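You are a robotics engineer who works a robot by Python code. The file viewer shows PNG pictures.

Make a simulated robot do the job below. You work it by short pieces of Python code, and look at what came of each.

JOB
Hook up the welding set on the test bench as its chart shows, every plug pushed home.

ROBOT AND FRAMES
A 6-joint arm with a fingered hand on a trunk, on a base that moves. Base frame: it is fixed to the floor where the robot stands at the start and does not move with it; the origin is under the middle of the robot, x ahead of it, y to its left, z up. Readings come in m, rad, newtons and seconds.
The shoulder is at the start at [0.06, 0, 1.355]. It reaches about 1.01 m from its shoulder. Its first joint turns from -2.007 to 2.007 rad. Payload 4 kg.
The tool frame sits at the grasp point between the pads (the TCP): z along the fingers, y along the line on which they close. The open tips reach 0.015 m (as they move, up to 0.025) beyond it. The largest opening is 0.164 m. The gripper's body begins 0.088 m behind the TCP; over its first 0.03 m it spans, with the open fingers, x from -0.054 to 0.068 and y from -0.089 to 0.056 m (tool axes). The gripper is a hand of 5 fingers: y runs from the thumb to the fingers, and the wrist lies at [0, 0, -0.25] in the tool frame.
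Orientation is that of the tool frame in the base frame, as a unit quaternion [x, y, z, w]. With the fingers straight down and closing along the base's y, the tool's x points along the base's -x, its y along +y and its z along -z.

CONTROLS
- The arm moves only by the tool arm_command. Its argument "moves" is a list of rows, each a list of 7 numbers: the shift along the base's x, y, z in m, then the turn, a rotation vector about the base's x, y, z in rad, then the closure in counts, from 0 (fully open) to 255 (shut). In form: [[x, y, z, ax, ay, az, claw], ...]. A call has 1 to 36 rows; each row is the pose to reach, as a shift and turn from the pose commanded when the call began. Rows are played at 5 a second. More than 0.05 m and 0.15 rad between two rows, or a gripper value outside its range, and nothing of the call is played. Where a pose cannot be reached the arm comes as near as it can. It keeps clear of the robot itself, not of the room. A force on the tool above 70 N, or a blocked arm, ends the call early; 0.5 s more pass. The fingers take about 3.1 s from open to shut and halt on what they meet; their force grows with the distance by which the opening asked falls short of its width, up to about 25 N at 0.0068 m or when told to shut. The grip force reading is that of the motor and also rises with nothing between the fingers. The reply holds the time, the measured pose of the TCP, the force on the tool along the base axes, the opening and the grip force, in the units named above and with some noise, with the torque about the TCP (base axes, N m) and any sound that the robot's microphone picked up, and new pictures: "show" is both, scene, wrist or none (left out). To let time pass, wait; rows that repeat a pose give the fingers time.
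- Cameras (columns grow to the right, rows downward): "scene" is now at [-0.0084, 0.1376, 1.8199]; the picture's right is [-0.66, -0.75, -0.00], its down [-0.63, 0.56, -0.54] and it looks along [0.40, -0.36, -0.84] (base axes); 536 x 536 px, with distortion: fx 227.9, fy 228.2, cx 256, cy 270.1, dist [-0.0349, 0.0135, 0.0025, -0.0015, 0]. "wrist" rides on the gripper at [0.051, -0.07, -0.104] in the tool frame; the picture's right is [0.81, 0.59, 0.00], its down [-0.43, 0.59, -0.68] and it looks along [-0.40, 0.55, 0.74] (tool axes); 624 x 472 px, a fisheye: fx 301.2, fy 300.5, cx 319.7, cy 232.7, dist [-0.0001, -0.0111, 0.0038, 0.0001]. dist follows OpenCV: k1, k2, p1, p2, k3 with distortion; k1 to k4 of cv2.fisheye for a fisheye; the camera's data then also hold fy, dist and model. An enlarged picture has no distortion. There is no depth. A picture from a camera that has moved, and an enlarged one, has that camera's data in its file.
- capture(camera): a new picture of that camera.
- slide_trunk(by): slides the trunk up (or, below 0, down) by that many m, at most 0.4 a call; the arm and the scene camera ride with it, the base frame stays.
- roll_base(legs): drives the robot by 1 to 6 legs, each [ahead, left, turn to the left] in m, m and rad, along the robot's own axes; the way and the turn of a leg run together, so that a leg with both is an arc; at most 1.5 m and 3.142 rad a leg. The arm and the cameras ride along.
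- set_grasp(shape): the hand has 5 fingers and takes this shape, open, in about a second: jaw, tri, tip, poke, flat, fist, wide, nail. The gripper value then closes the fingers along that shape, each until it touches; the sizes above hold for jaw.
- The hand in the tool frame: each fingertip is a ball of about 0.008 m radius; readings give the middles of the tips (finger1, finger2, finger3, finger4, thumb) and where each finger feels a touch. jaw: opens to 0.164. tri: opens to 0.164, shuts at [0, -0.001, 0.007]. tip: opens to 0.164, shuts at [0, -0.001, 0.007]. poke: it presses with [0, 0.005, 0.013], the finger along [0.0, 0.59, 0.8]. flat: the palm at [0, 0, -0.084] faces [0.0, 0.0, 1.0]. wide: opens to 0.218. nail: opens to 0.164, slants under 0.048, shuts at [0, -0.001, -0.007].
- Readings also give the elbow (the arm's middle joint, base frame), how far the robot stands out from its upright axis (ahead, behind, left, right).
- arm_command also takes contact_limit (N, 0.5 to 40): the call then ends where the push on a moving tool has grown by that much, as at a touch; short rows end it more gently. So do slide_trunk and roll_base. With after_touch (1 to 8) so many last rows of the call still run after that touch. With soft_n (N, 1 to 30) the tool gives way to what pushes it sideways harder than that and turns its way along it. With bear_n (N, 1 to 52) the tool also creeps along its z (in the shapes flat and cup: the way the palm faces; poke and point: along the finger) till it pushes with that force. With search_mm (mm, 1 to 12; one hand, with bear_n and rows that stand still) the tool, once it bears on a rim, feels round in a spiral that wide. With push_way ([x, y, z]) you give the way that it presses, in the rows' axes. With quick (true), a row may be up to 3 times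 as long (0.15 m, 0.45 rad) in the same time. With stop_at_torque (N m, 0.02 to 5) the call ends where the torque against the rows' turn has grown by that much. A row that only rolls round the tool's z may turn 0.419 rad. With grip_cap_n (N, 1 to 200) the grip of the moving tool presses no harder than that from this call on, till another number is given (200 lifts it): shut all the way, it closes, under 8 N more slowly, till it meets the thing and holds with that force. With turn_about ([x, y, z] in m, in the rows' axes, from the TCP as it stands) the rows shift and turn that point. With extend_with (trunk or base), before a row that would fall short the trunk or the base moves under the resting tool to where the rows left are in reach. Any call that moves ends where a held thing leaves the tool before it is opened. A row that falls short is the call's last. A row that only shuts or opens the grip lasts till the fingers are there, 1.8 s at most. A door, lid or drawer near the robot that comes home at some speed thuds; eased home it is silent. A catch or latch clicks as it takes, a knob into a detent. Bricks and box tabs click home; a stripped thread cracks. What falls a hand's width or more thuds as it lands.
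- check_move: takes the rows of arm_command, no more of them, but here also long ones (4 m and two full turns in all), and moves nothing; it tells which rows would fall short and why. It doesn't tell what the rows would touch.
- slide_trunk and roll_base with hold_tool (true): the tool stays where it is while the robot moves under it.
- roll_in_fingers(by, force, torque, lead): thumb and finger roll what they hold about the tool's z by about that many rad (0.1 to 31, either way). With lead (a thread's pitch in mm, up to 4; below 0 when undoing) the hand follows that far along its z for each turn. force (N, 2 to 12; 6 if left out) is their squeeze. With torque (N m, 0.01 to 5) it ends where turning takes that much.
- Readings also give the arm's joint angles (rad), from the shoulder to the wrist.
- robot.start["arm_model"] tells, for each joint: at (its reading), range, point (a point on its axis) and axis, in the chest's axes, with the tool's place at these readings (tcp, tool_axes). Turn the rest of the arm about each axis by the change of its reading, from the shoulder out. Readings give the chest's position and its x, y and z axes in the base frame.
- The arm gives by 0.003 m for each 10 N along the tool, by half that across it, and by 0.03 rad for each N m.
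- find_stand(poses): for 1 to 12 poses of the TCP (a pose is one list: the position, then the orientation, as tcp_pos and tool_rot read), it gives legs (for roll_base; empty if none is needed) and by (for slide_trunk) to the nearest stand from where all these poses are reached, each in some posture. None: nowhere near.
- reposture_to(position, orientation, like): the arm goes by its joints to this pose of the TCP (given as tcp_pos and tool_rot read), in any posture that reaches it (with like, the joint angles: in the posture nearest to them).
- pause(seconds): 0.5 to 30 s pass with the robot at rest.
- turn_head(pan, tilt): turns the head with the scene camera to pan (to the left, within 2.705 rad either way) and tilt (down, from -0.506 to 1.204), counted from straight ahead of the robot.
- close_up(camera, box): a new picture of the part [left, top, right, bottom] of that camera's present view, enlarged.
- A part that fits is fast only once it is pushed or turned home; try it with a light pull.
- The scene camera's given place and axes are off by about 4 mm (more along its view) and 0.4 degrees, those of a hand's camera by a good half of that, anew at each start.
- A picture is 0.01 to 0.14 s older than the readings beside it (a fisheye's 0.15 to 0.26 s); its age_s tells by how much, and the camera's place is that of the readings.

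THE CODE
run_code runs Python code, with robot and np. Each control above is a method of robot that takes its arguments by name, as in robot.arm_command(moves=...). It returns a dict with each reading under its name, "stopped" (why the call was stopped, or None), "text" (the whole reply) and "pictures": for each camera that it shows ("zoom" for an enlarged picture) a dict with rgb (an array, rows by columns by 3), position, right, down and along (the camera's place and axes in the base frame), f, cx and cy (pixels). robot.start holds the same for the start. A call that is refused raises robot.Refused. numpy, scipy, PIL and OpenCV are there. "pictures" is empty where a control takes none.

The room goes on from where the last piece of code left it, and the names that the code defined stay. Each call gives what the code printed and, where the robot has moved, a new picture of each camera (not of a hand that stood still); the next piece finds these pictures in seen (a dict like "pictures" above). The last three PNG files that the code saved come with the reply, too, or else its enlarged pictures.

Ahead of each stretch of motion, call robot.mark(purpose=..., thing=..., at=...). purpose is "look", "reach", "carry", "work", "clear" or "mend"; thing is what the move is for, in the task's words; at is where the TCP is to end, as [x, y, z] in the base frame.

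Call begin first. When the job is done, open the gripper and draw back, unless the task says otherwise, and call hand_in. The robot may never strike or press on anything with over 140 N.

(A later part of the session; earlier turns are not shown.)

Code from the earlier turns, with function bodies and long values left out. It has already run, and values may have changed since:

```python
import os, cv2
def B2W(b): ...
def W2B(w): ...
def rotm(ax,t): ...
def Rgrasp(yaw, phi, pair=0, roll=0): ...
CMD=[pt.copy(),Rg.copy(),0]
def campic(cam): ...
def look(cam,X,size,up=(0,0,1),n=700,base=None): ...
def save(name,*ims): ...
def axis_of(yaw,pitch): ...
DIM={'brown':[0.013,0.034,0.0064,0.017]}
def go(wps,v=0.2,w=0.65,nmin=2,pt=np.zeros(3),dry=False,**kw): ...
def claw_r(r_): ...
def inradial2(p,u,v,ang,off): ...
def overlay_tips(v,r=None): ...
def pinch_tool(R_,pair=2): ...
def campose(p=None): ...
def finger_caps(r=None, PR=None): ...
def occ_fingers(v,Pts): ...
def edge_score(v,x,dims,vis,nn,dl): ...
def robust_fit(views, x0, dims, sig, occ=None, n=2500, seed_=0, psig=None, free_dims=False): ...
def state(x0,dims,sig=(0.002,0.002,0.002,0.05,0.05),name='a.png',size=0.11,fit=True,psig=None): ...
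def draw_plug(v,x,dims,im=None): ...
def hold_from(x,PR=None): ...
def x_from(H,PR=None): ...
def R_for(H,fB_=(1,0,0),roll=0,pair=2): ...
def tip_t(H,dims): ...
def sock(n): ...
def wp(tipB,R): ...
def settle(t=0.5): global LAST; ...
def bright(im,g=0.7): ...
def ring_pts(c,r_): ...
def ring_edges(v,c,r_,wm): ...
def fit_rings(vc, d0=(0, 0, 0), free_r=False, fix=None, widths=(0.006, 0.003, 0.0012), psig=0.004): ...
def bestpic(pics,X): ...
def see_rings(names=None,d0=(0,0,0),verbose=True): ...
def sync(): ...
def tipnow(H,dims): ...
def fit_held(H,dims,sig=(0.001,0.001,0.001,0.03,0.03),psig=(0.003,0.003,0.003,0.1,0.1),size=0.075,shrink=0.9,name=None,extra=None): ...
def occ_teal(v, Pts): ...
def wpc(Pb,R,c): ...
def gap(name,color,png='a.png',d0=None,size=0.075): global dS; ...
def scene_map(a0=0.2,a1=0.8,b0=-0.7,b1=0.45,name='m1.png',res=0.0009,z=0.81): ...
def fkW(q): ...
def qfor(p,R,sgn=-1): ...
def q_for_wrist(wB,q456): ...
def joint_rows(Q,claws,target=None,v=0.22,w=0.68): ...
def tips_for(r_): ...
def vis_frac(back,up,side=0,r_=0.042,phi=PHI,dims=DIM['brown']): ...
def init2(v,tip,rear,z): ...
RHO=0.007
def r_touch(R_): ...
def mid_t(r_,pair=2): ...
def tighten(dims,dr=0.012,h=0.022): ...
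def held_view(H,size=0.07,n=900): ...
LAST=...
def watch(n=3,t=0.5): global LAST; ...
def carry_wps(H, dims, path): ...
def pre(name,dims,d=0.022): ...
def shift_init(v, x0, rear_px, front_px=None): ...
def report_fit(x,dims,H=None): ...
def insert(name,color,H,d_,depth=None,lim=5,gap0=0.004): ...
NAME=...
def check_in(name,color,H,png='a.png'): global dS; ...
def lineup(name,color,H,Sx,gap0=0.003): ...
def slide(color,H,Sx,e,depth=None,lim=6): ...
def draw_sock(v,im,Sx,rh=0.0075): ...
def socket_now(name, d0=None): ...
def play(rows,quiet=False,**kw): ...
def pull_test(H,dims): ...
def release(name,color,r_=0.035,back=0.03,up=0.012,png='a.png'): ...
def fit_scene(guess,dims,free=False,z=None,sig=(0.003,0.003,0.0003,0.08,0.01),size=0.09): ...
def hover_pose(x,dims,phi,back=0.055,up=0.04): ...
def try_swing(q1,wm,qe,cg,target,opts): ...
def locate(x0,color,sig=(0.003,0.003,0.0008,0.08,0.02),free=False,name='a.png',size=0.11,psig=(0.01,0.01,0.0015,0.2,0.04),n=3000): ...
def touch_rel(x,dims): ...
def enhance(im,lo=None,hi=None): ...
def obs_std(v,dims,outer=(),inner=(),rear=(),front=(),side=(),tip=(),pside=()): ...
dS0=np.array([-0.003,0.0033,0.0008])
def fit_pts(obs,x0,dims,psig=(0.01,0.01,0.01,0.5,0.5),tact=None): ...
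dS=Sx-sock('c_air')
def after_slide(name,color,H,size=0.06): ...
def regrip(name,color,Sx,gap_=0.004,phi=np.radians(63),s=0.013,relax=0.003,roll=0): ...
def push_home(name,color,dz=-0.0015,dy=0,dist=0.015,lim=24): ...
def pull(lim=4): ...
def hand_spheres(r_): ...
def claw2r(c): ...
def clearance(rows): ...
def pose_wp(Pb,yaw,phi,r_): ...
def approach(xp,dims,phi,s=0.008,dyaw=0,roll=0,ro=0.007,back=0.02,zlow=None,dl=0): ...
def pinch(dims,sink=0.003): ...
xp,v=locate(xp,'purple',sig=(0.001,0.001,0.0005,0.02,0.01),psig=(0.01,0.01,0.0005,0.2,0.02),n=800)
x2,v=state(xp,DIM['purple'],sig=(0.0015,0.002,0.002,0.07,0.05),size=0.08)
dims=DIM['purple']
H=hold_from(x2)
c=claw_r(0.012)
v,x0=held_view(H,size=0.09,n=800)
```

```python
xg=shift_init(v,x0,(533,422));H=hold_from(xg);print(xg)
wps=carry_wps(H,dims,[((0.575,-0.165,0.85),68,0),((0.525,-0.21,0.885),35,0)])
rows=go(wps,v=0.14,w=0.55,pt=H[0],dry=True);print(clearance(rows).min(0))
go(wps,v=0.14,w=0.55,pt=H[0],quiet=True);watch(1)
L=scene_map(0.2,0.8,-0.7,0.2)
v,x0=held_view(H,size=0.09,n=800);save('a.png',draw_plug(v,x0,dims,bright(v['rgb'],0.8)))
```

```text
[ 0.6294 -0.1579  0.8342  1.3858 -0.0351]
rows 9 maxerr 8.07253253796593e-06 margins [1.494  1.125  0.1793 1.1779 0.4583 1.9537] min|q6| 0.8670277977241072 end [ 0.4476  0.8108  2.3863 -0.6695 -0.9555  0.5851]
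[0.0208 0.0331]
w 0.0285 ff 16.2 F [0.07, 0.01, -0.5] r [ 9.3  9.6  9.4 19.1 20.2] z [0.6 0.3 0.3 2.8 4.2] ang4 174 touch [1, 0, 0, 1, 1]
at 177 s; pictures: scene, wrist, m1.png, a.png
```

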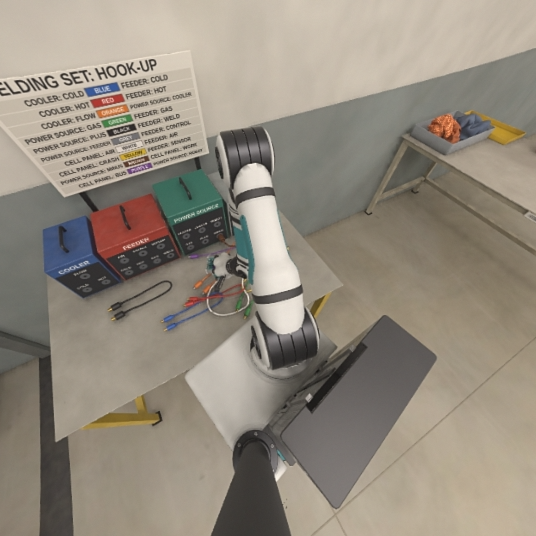

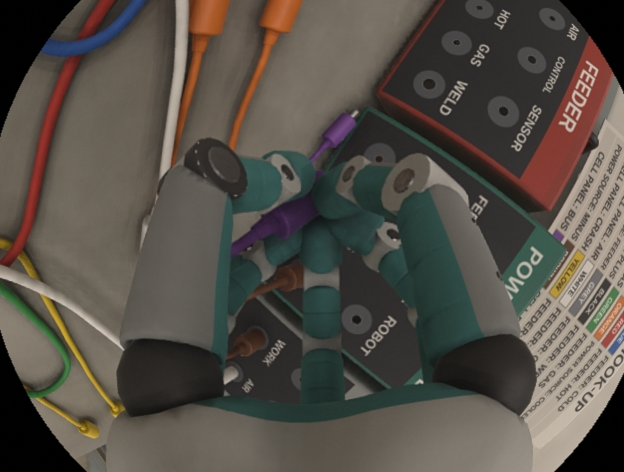

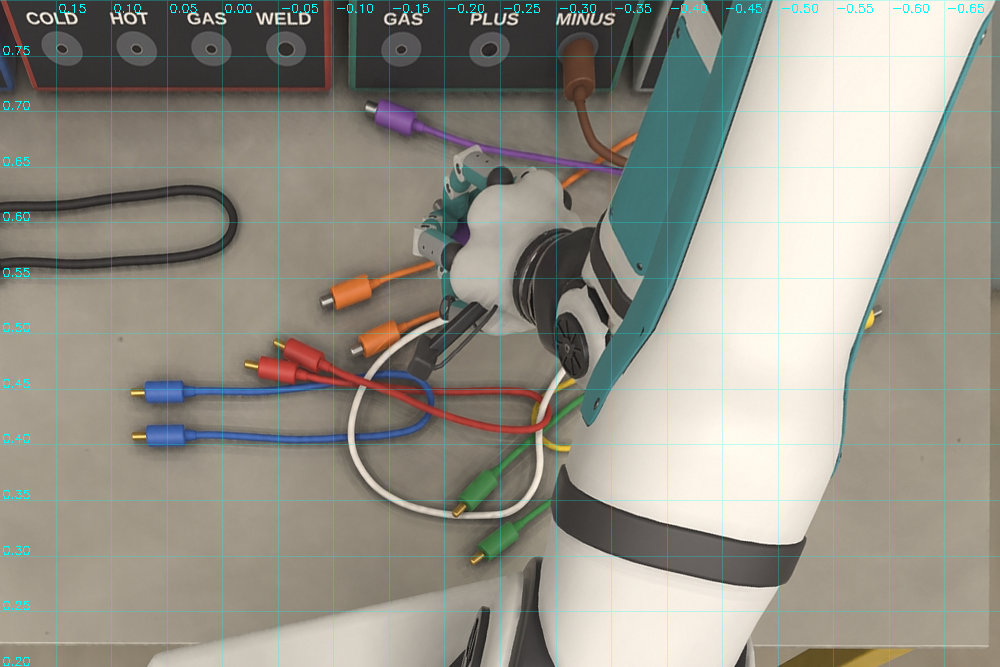

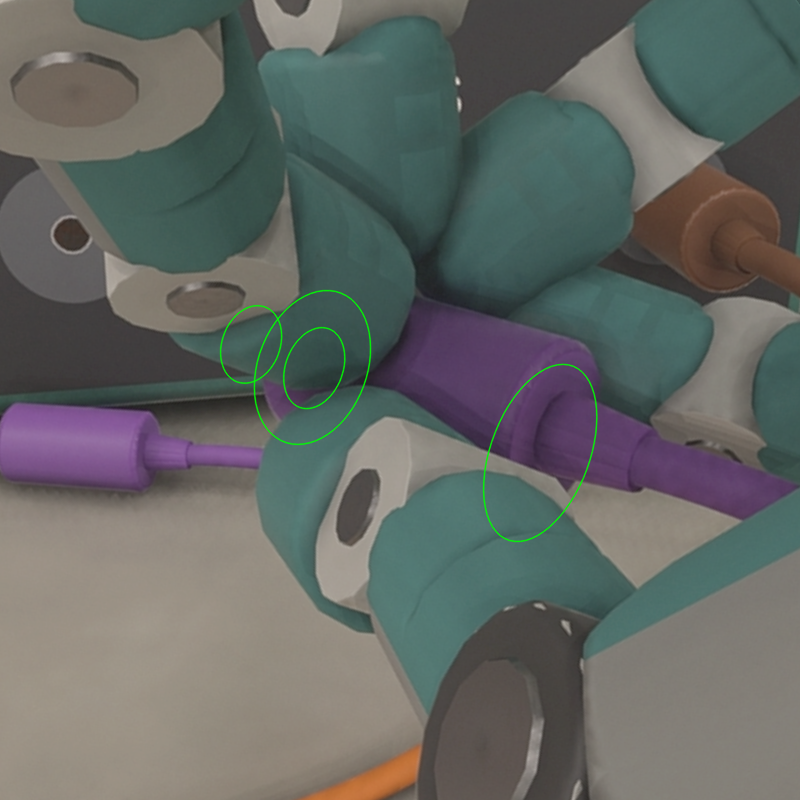

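```python
xg=shift_init(v,x0,(545,425),(318,362));H=hold_from(xg);print(xg,np.degrees(xg[3:]))
wps=carry_wps(H,dims,[((0.57,-0.285,0.925),8,0),(pre('ps_robot',dims,0.018),0,0)])
rows=go(wps,v=0.14,w=0.55,pt=H[0],dry=True);print(clearance(rows).min(0))
go(wps,v=0.14,w=0.55,pt=H[0],quiet=True);watch(1)
v,x0=held_view(H,size=0.06,n=1000);save('a.png',enhance(v['rgb']));save('b.png',draw_plug(v,x0,dims,enhance(v['rgb'])))
```

```text
[ 0.5261 -0.211   0.8883  0.6291 -0.0655] [36.0434 -3.7503]
rows 9 maxerr 4.431745853717092e-06 margins [1.4952 1.0336 0.1514 2.2213 0.4478 2.3489] min|q6| 0.7521970859477871 end [ 0.3483  0.7472  2.1758  0.0295 -0.7522  0.6345]
[0.074  0.0226]
w 0.028 ff 18.7 F [-0.07, 0.02, -0.07] r [ 8.8  8.3  9.  17.8 20.2] z [-0.2  0.1  0.5  2.8  4.2] ang4 174 touch [0, 0, 0, 1, 1]
at 180 s; pictures: scene, wrist, a.png, b.png
```

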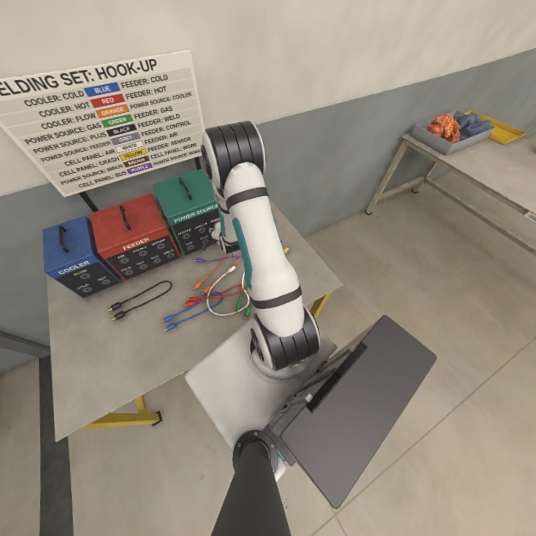

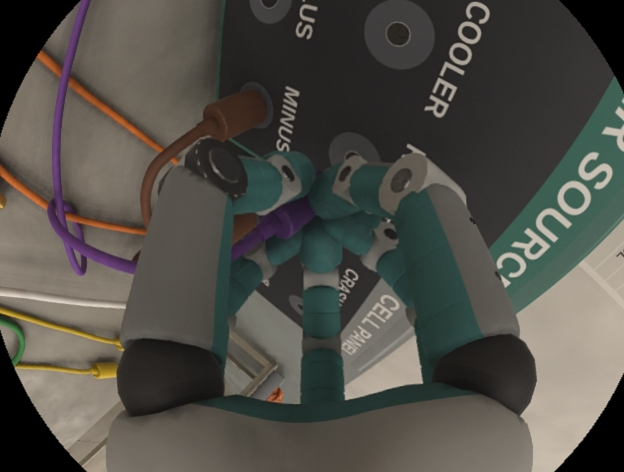

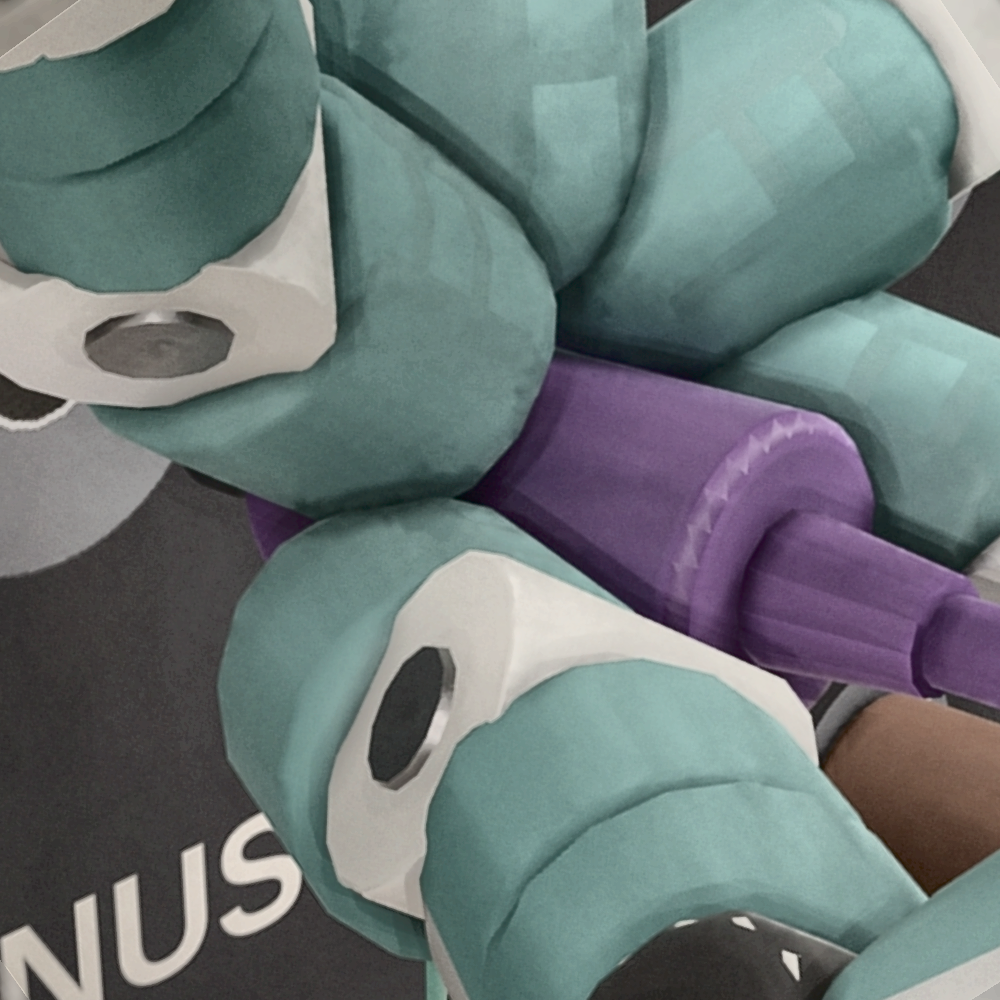

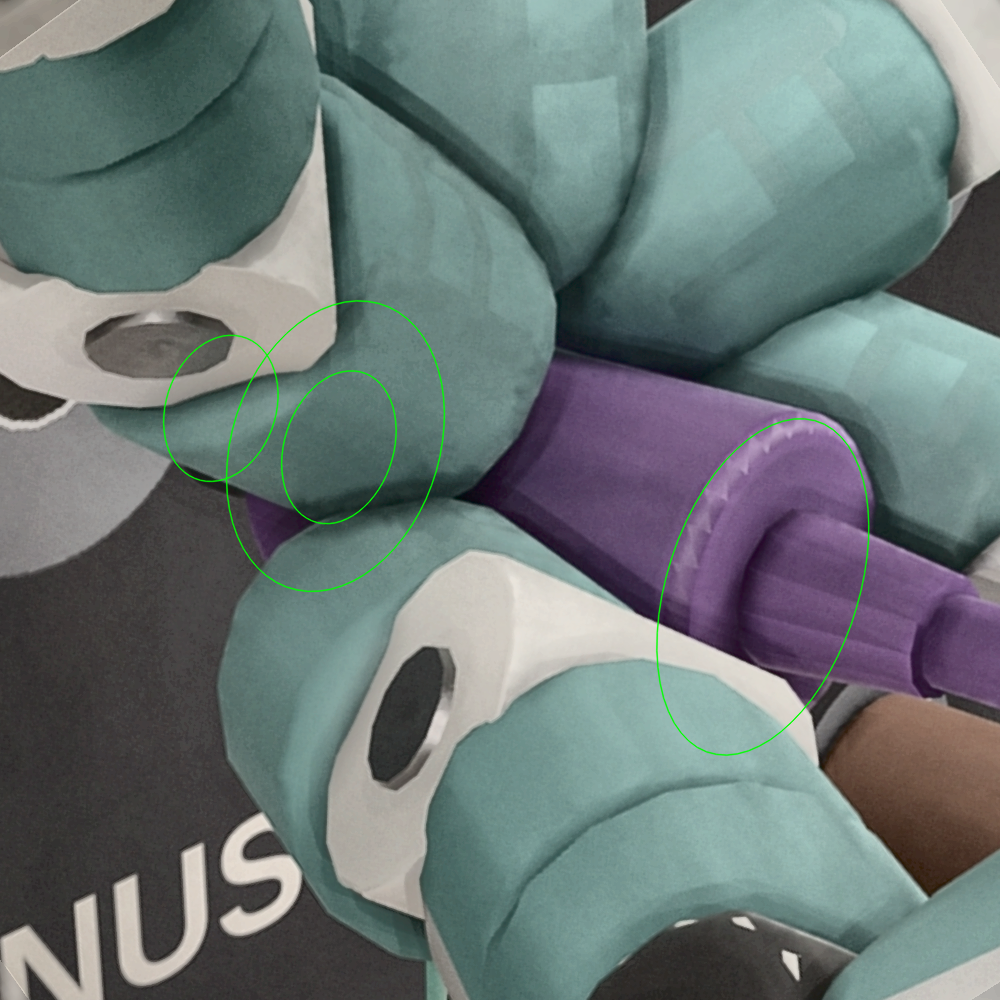

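```python
im=enhance(v['rgb'])
crop=cv2.resize(bright(v['rgb'],0.5)[380:620,80:380],None,fx=3.4,fy=3.4,interpolation=cv2.INTER_CUBIC);save('c.png',crop)
obs=obs_std(v,dims,outer=[(672,580),(683,530),(707,483),(740,442),(775,418)],inner=[(695,600),(700,575),(712,535),(735,492),(765,457),(800,437)],rear=[(830,420),(855,445),(870,480),(874,510),(828,683)],front=[(248,497),(253,525),(263,555)],side=[(560,355),(650,373),(740,393)])
xm=fit_pts(obs,shift_init(v,x0,(778,580),(350,455)),dims);report_fit(xm,dims);touch_rel(xm,dims)
save('a.png',draw_plug(v,xm,dims,im))
```

```text
rms 0.64 sd [0.0004 0.0005 0.0002 0.0071 0.0076]
plug [ 0.6513 -0.3083  0.936 ] [ 1.3744 -1.5102] tips s [15.4 19.1 14.4  9.1 11.7] radial [15.7 20.1 16.7 14.6 14.2] phi_eff 55
tips (s,l,u) [[15.4, 9.3, 12.6], [19.1, -0.6, 20.1], [14.4, -8.4, 14.5], [9.1, -14.0, 4.0], [11.7, 14.0, -2.2]]
touch (s,l,u) [None, None, None, [10.1, -10.3, 3.6], [12.5, 7.9, -1.4]]
at 180 s; pictures: c.png, a.png
```

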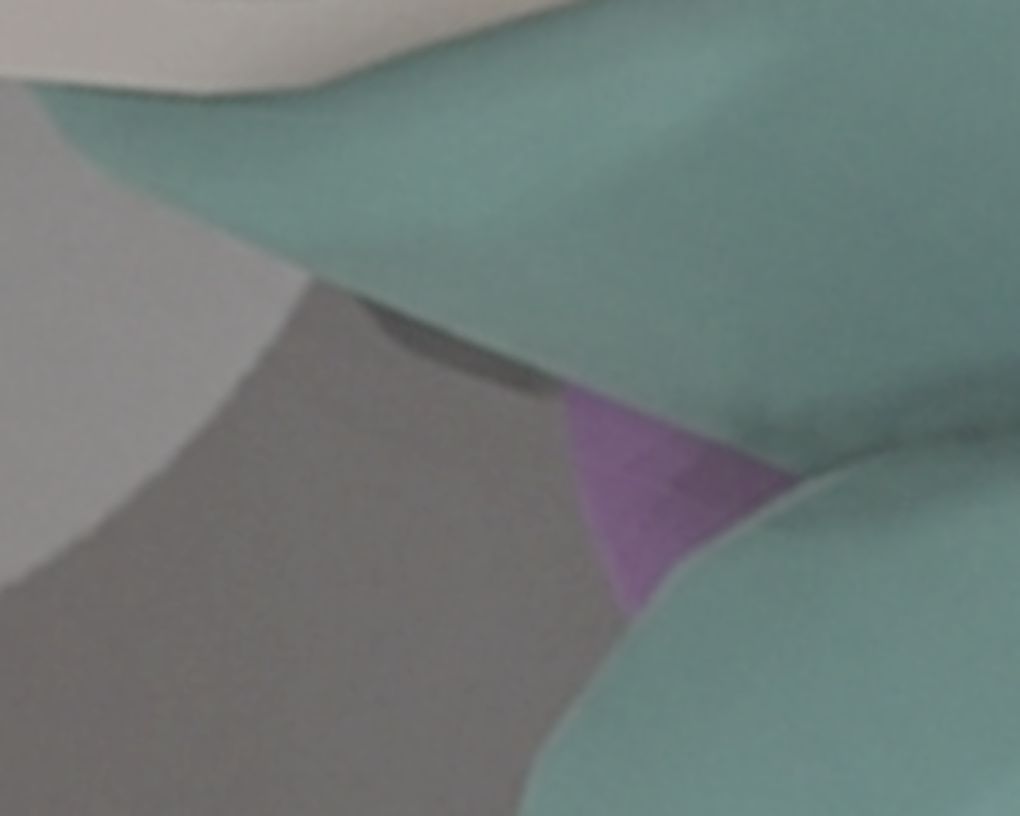

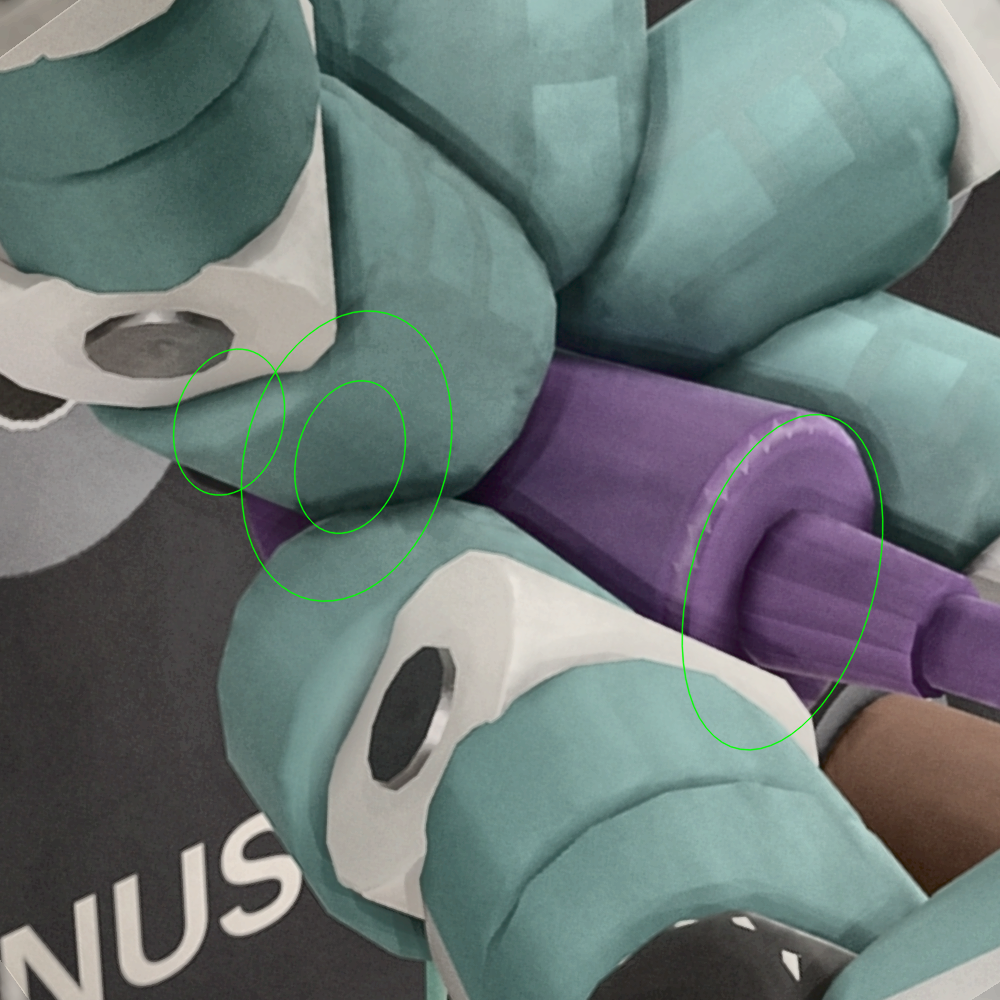

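```python
obs=obs_std(v,dims,outer=[(672,580),(683,530),(707,483),(740,442),(775,418)],inner=[(695,600),(700,575),(712,535),(735,492),(765,457),(800,437)],rear=[(830,420),(855,445),(870,480),(874,510),(828,683)],front=[(246,497),(251,525),(263,555)],side=[(560,355),(650,373),(740,393)],pside=[(206.5,485.3),(227,493.8),(238.8,496.5)],tip=[(188.8,473.5)])
xa=fit_pts(obs,xm,dims);report_fit(xa,dims)
xb=fit_pts(obs,xm,dims,tact=(-0.0018,0.0007));H=report_fit(xb,dims);touch_rel(xb,dims)
for x_ in (xa,xb):print('tip',x_[:3]+(dims[1]+dims[3])*W2B(axis_of(*x_[3:])))
Sx=socket_now('ps_robot',dS0);print(Sx,Sx-sock('ps_robot'))
vv=look('wrist',B2W(Sx+[-0.015,0,0]),0.09,n=900);save('a.png',draw_sock(vv,draw_plug(vv,xb,dims,enhance(vv['rgb'])),Sx,0.0058))
```

```text
rms 0.74 sd [0.0004 0.0005 0.0002 0.0067 0.0035]
plug [ 0.651  -0.3078  0.9362] [ 1.3488 -0.832 ] tips s [15.8 19.5 14.8  9.4 11.9] radial [15.2 19.8 16.7 14.9 13.8] phi_eff 55
rms 0.78 sd [0.0004 0.0005 0.0002 0.0064 0.0035]
plug [ 0.6509 -0.3076  0.9362] [ 1.2317 -0.8331] tips s [16.  19.7 15.   9.6 12.1] radial [15.  19.7 16.7 15.1 13.6] phi_eff 55
tips (s,l,u) [[16.0, 8.7, 12.2], [19.7, -1.2, 19.7], [15.0, -9.0, 14.1], [9.6, -14.6, 3.7], [12.1, 13.4, -2.5]]
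touch (s,l,u) [None, None, None, [10.6, -11.0, 3.3], [12.8, 7.2, -1.8]]
tip [ 0.6965 -0.3068  0.9355]
tip [ 0.6963 -0.3066  0.9356]
rings shift [-0.0016  0.0039  0.0016] {'ps_minus': (50, 0.14), 'ps_cooler': (72, 0.09), 'ps_robot': (41, 0.05)}
own ring [-0.002   0.0041  0.0018] [(41, 0.03)]
[ 0.715  -0.3044  0.9368] [-0.002   0.0041  0.0018]
at 180 s; pictures: a.png
```

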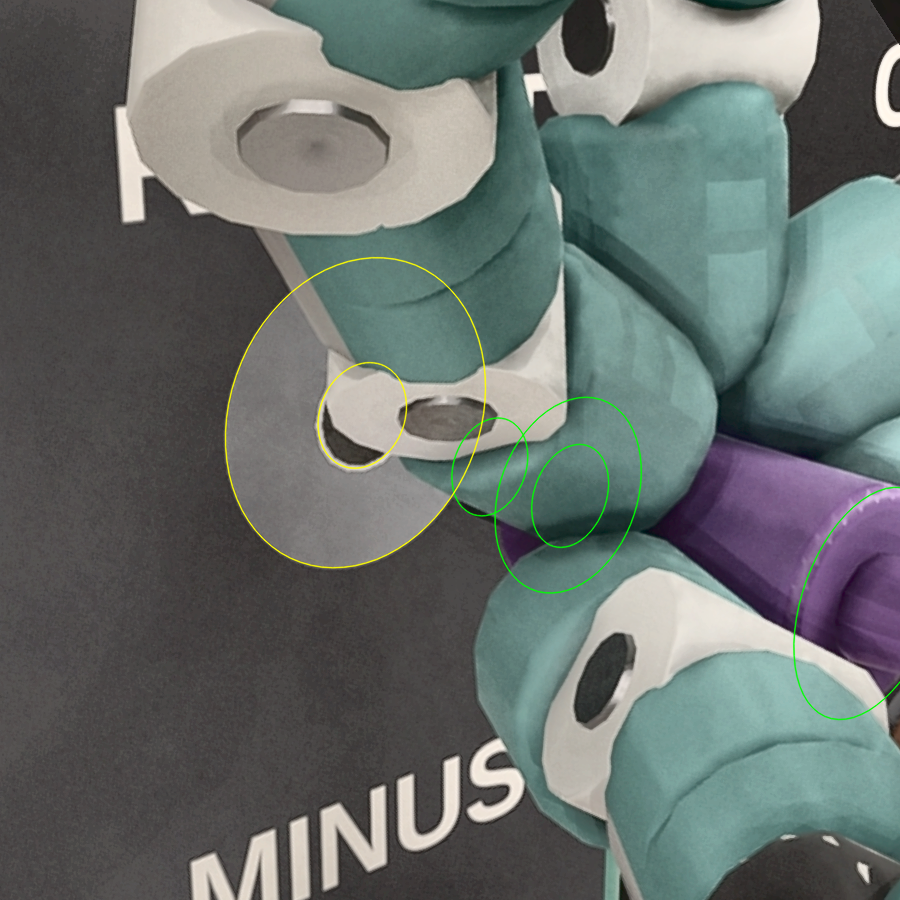

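```python
dS=Sx-sock('ps_robot')
e=lineup('ps_robot','purple',H,Sx)
Sx=socket_now('ps_robot');e=tipnow(H,dims)-Sx;print('e',e)
print(clearance([np.r_[B2W([0.012,0,0]),0,0,0,CMD[2]]]))
v,x0=held_view(H,size=0.06,n=1000);save('a.png',draw_sock(v,draw_plug(v,x0,dims,enhance(v['rgb'])),Sx,0.0058))
```

```text
w 0.0278 ff 18.0 F [-0.09, 0.46, 0.27] r [ 8.8  8.3  9.  17.8 20.2] z [-0.2  0.1  0.5  2.8  4.2] ang4 174 touch [0, 0, 0, 1, 1]
tip-S by pose [-0.0045  0.0011 -0.0006]
rings shift [-0.0018  0.0042  0.002 ] {'ps_minus': (50, 0.44), 'ps_cooler': (72, 0.05)}
own ring [-0.0019  0.0043  0.0018] [(23, 0.02)]
e [-0.0046  0.0009 -0.0006]
[[ 0.1179 -0.0055]]
at 181 s; pictures: scene, wrist, a.png
```

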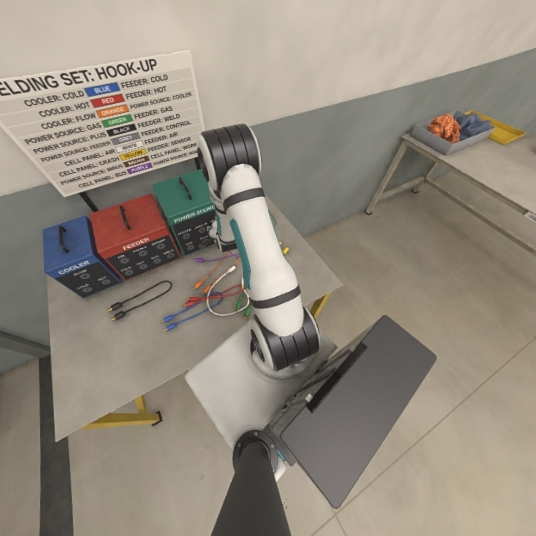

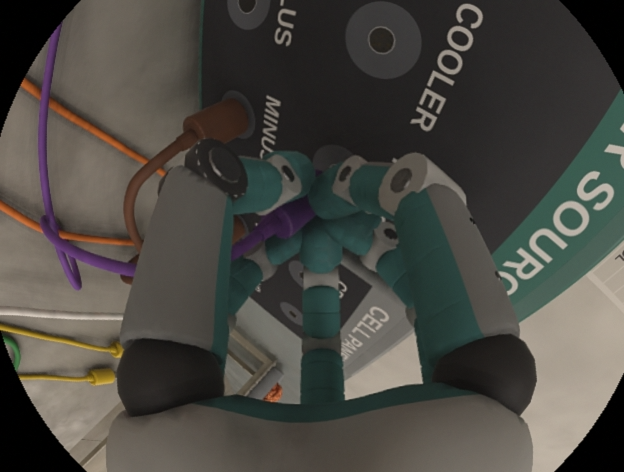

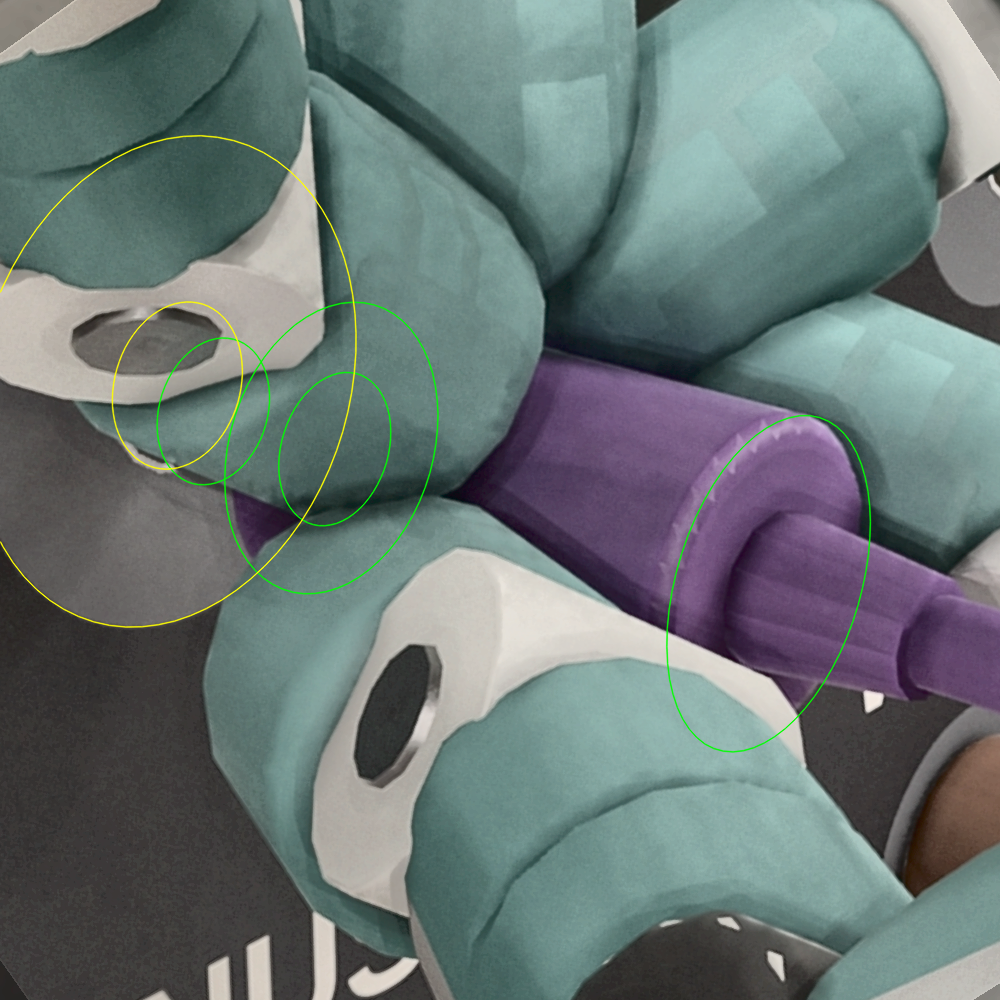

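```python
for a,b,rad in finger_caps():
    print([ (round(1000*(Sx[0]-W2B(p_)[0]-rad),1), W2B(p_)[1:].round(3).tolist()) for p_ in (a,b)],rad)
S_=hand_spheres(0.015);P,R=campose();Pts=W2B(P+S_[:,:3]@R.T);print((1000*(Sx[0]-Pts[:,0]-S_[:,3])).round(1))
```

```text
[(np.float64(656.8), [-0.005, -0.089]), (np.float64(649.4), [-0.005, -0.033])] 0.0125
[(np.float64(649.9), [-0.005, -0.033]), (np.float64(680.7), [-0.006, -0.009])] 0.012
[(np.float64(681.2), [-0.006, -0.009]), (np.float64(696.0), [-0.004, -0.0])] 0.0115
[(np.float64(684.2), [0.042, -0.089]), (np.float64(681.3), [0.049, -0.033])] 0.0125
[(np.float64(681.8), [0.049, -0.033]), (np.float64(693.9), [0.021, -0.009])] 0.012
[(np.float64(694.4), [0.021, -0.009]), (np.float64(700.4), [0.008, 0.0])] 0.0115
[(np.float64(737.0), [0.031, -0.089]), (np.float64(742.6), [0.036, -0.033])] 0.0125
[(np.float64(743.1), [0.036, -0.033]), (np.float64(721.5), [0.015, -0.009])] 0.012
[(np.float64(722.0), [0.015, -0.009]), (np.float64(710.8), [0.005, 0.0])] 0.0115
[(np.float64(742.3), [-0.023, -0.089]), (np.float64(752.8), [-0.029, -0.035])] 0.0125
[(np.float64(753.3), [-0.029, -0.035]), (np.float64(732.9), [-0.009, -0.007])] 0.012
[(np.float64(733.4), [-0.009, -0.007]), (np.float64(721.3), [-0.002, 0.003])] 0.0115
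[(np.float64(692.8), [-0.045, -0.089]), (np.float64(689.9), [-0.058, -0.035])] 0.0125
[(np.float64(690.4), [-0.058, -0.035]), (np.float64(695.2), [-0.033, -0.006])] 0.012
[(np.float64(695.7), [-0.033, -0.006]), (np.float64(698.6), [-0.02, 0.004])] 0.0115
[ 79.2  30.8  31.3  15.   15.5  12.6  69.7  19.1  19.6   9.    9.5   9.5  95.2  50.5  51.   25.2  25.7  17.8 120.4  81.6  82.1  41.2  41.7  26.1 110.6  69.5
  70.   35.   35.5  22.9  88.9  80.6 102.8 124.7 116.2 103.4 125.4 173.7]
at 181 s; pictures: none, as the robot has not moved
```

```python
slide('purple',H,Sx,e,depth=0.0085,lim=4)
Sx,v=after_slide('ps_robot','purple',H)
```

```text
STOPPED stopped in row 4: the force on the tool changed by as much as was asked; the commanded pose now lies on the row's line, as far along as the tool got
tip-S [ 0.0017  0.0001 -0.0003] F [-0.5007 -0.5189 -0.6   ]
w 0.028 ff 17.8 F [0.11, 0.11, -0.14] r [ 8.8  7.6  9.5 18.  20.2] z [-0.2 -0.8 -0.3  4.5  4.2] ang4 177 touch [1, 0, 0, 1, 1]
rings shift [-0.0012  0.0036  0.0013] {'ps_minus': (50, 0.4), 'ps_cooler': (72, 0.05)}
own ring [-0.0012  0.0037  0.001 ] [(21, 0.02)]
tip-S if unmoved in hand [0.0013 0.0005 0.0007]
at 183 s; pictures: scene, wrist, a.png
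```

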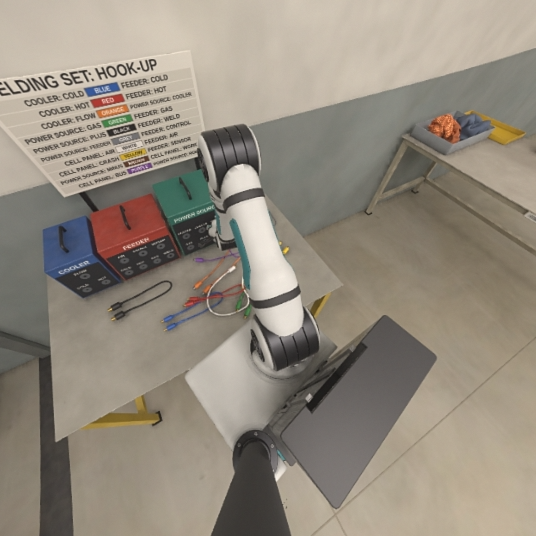

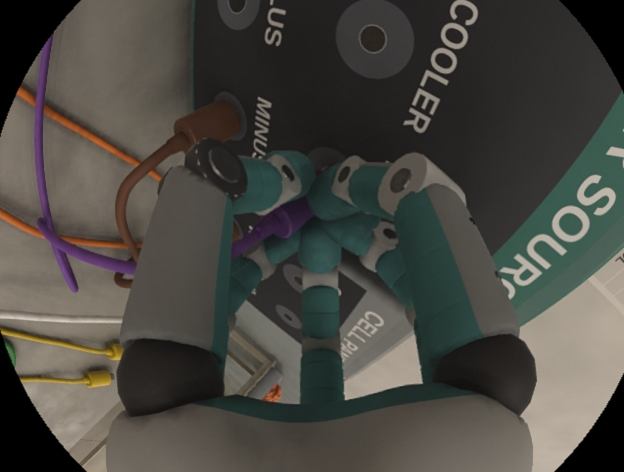

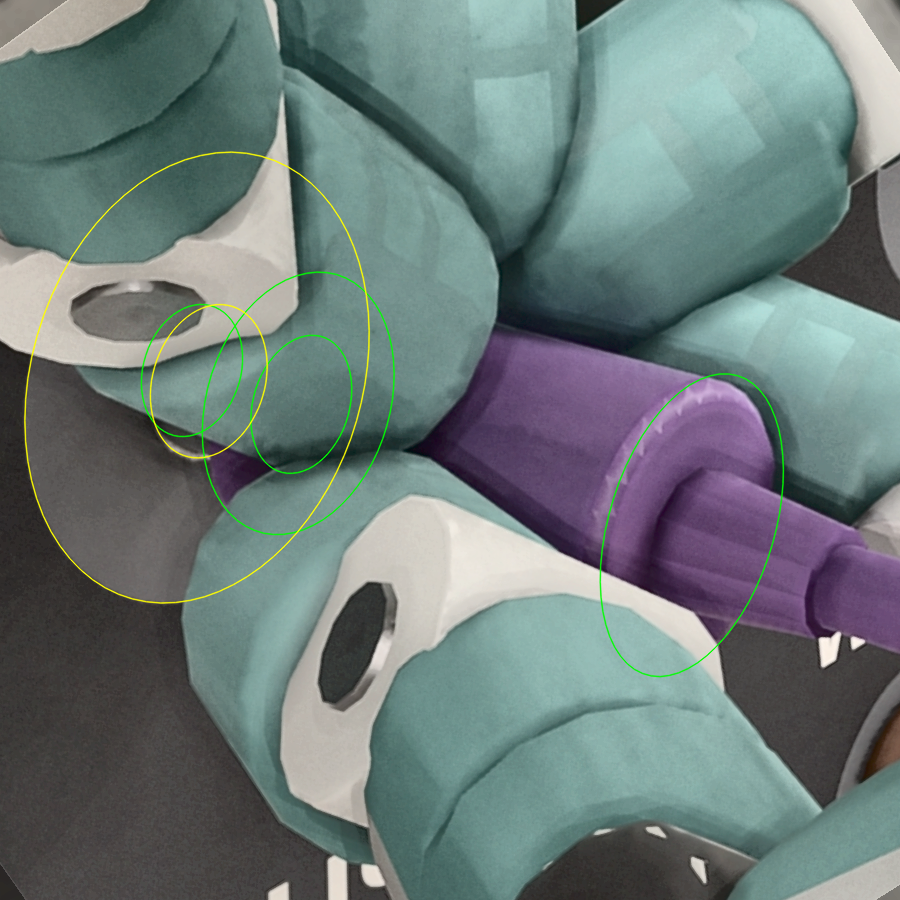

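```python
p0=CMD[0].copy()
r=go([(p0+B2W([0.007,-0.0006,-0.0004]),CMD[1],CMD[2])],v=0.012,contact_limit=6,quiet=True)
print('F',W2B(r['wrist_force']),tipnow(H,dims)-Sx)
if r['stopped']:sync()
Sx,v=after_slide('ps_robot','purple',H)
```

```text
F [-3.0862  1.4749  1.3   ] [ 0.0062 -0.0007  0.0006]
w 0.028 ff 18.4 F [-3.05, 0.49, 0.64] r [ 8.8  7.6  9.5 18.  20.2] z [-0.2 -0.8 -0.3  4.5  4.2] ang4 177 touch [1, 0, 0, 1, 1]
rings shift [-0.0013  0.0039  0.0016] {'ps_minus': (50, 0.25), 'ps_cooler': (72, 0.08), 'c_crash': (44, 0.21)}
own ring [-0.0012  0.004   0.0014] [(20, 0.03)]
tip-S if unmoved in hand [ 0.0062 -0.0009  0.0003]
at 185 s; pictures: scene, wrist, a.png
```

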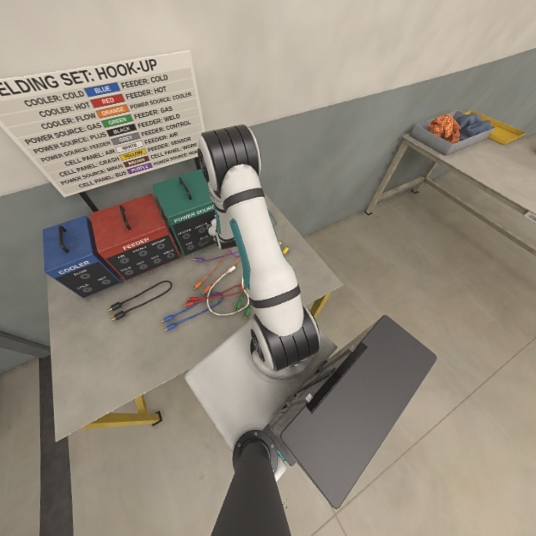

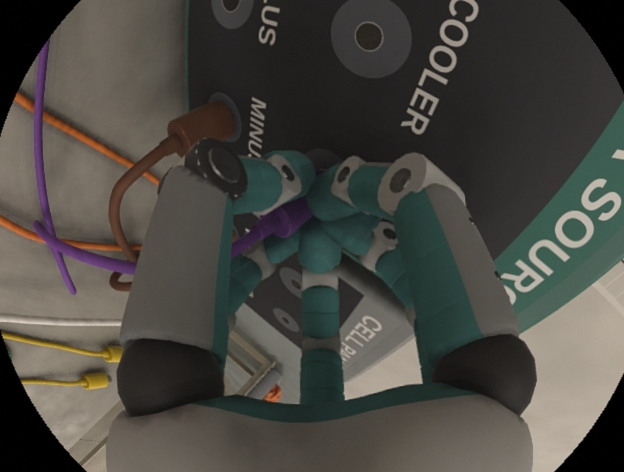

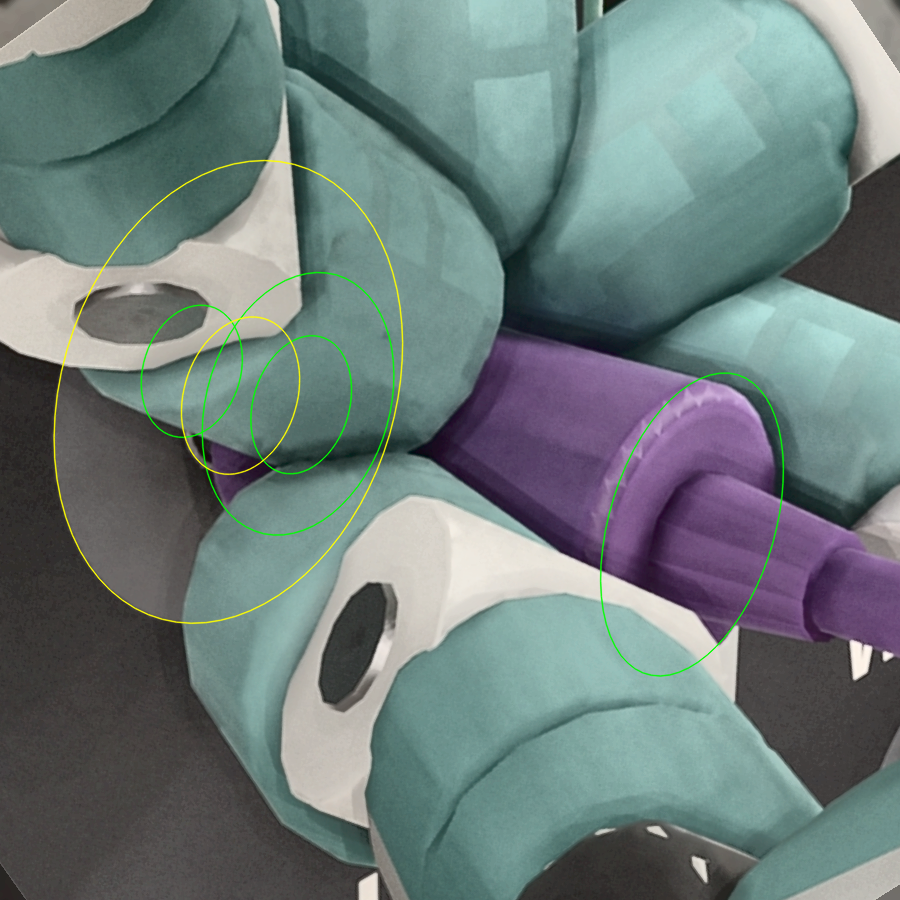

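```python
robot.mark(purpose='work',thing='push purple plug home in %s'%NAME['ps_robot'],at=(CMD[0]+B2W([0.0053,0,0])).tolist())
ok=push_home('ps_robot','purple',dz=-0.0007,dist=0.012,lim=21)
Sx,v=after_slide('ps_robot','purple',H)
```

```text
>> heard: snap
push F [-11.3932  -1.2625   5.    ] advanced [ 0.0037 -0.0007  0.0002] snap
w 0.0291 ff 18.2 F [-10.89, 1.46, 4.78] r [ 8.2  6.7  9.5 18.3 20.2] z [-1.  -1.1 -0.3  2.8  4.2] ang4 174 touch [1, 0, 0, 1, 1]
rings shift [-0.0033  0.0038  0.002 ] {'ps_minus': (42, 0.43), 'ps_cooler': (72, 0.05), 'c_crash': (51, 0.25)}
own ring [-0.0033  0.0038  0.0009] [(15, 0.24)]
tip-S if unmoved in hand [ 0.0139 -0.0006  0.0003]
at 187 s; pictures: scene, wrist, a.png
```

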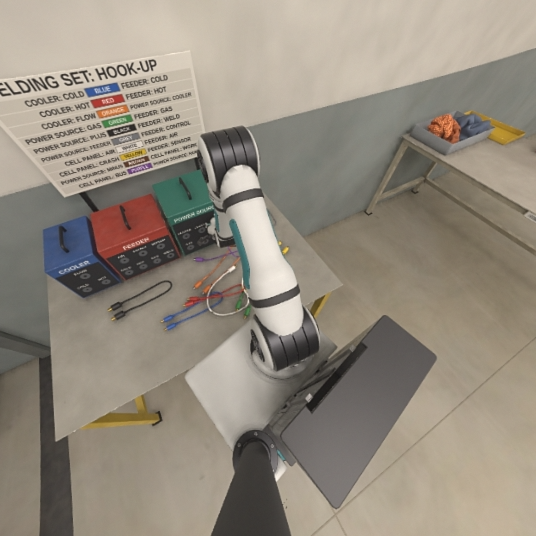

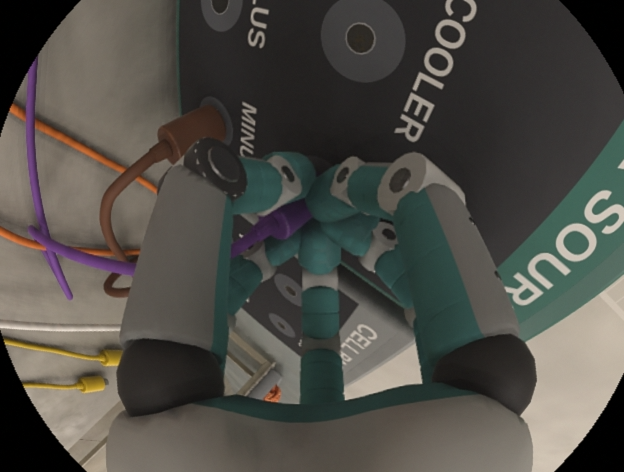

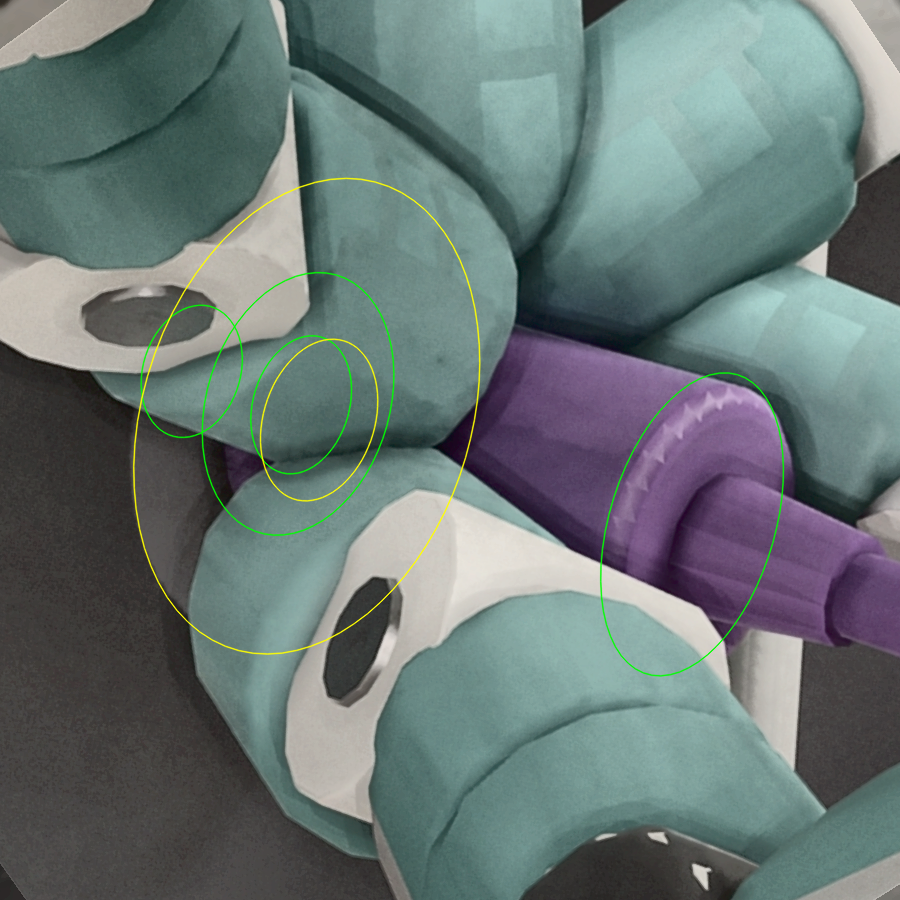

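```python
def phi_now():
    return 90-np.degrees(np.arccos(np.clip(W2B(campose()[1][:,2])[0],-1,1)))
def release2(name,color,r_=0.033,back=0.035,up=0.01,phi=68,png='a.png',extra=()):
    sync();T=np.array(LAST['fingertips']);pt=0.5*(T[3]+T[4]);M=CMD[0]+CMD[1]@pt;ax=B2W([0,-1,0]);d=np.radians(max(0,phi-phi_now()));R0=CMD[1].copy();rt=r_touch(DIM[color][0])
    def w(k,db,dz,rr):
        R=rotm(ax,k*d)@R0;return (M+B2W([-db,0,dz])-R@pt,R,min(claw_r(rr),CMD[2]))
    wps=[w(0.55,0.0005,0,rt-0.012),w(1,0.004,0.001,rt-0.001),w(1,back,up,r_)]+list(extra)
    robot.mark(purpose='clear',thing='%s plug in %s'%(color,NAME[name]),at=wps[2][0].tolist())
    go(wps,v=0.06,w=0.35,pt=pt,quiet=True);watch(1)
    return gap(name,color,png)
print(phi_now(), W2B(rotm(B2W([0,-1,0]),0.2)@CMD[1][:,2]),W2B(CMD[1][:,2]))
pull()
_=release2('ps_robot','purple')
L=scene_map(0.2,0.8,-0.7,0.2)
```

```text
54.25631887582335 [ 0.9094 -0.147  -0.3891] [ 0.814 -0.147 -0.562]
pull F [ 0.8243 -0.0245  1.7   ] moved [ 0.0011 -0.0006 -0.0005]
w 0.0499 ff 0.1 F [0.07, -0.56, -0.37] r [33.  32.1 32.9 33.5 33. ] z [6.6 7.4 6.9 5.7 5.8] ang4 198 touch []
rings shift [-0.0024  0.0028  0.0019] {'ps_minus': (49, 0.09), 'ps_robot': (56, 0.13), 'c_crash': (51, 0.06)}
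n 42 med err mm 0.01
ps_robot purple front of body minus socket [-0.0004 -0.0004  0.0001] angles [-0.3955 -0.002 ]
at 191 s; pictures: scene, wrist, a.png, m1.png
```

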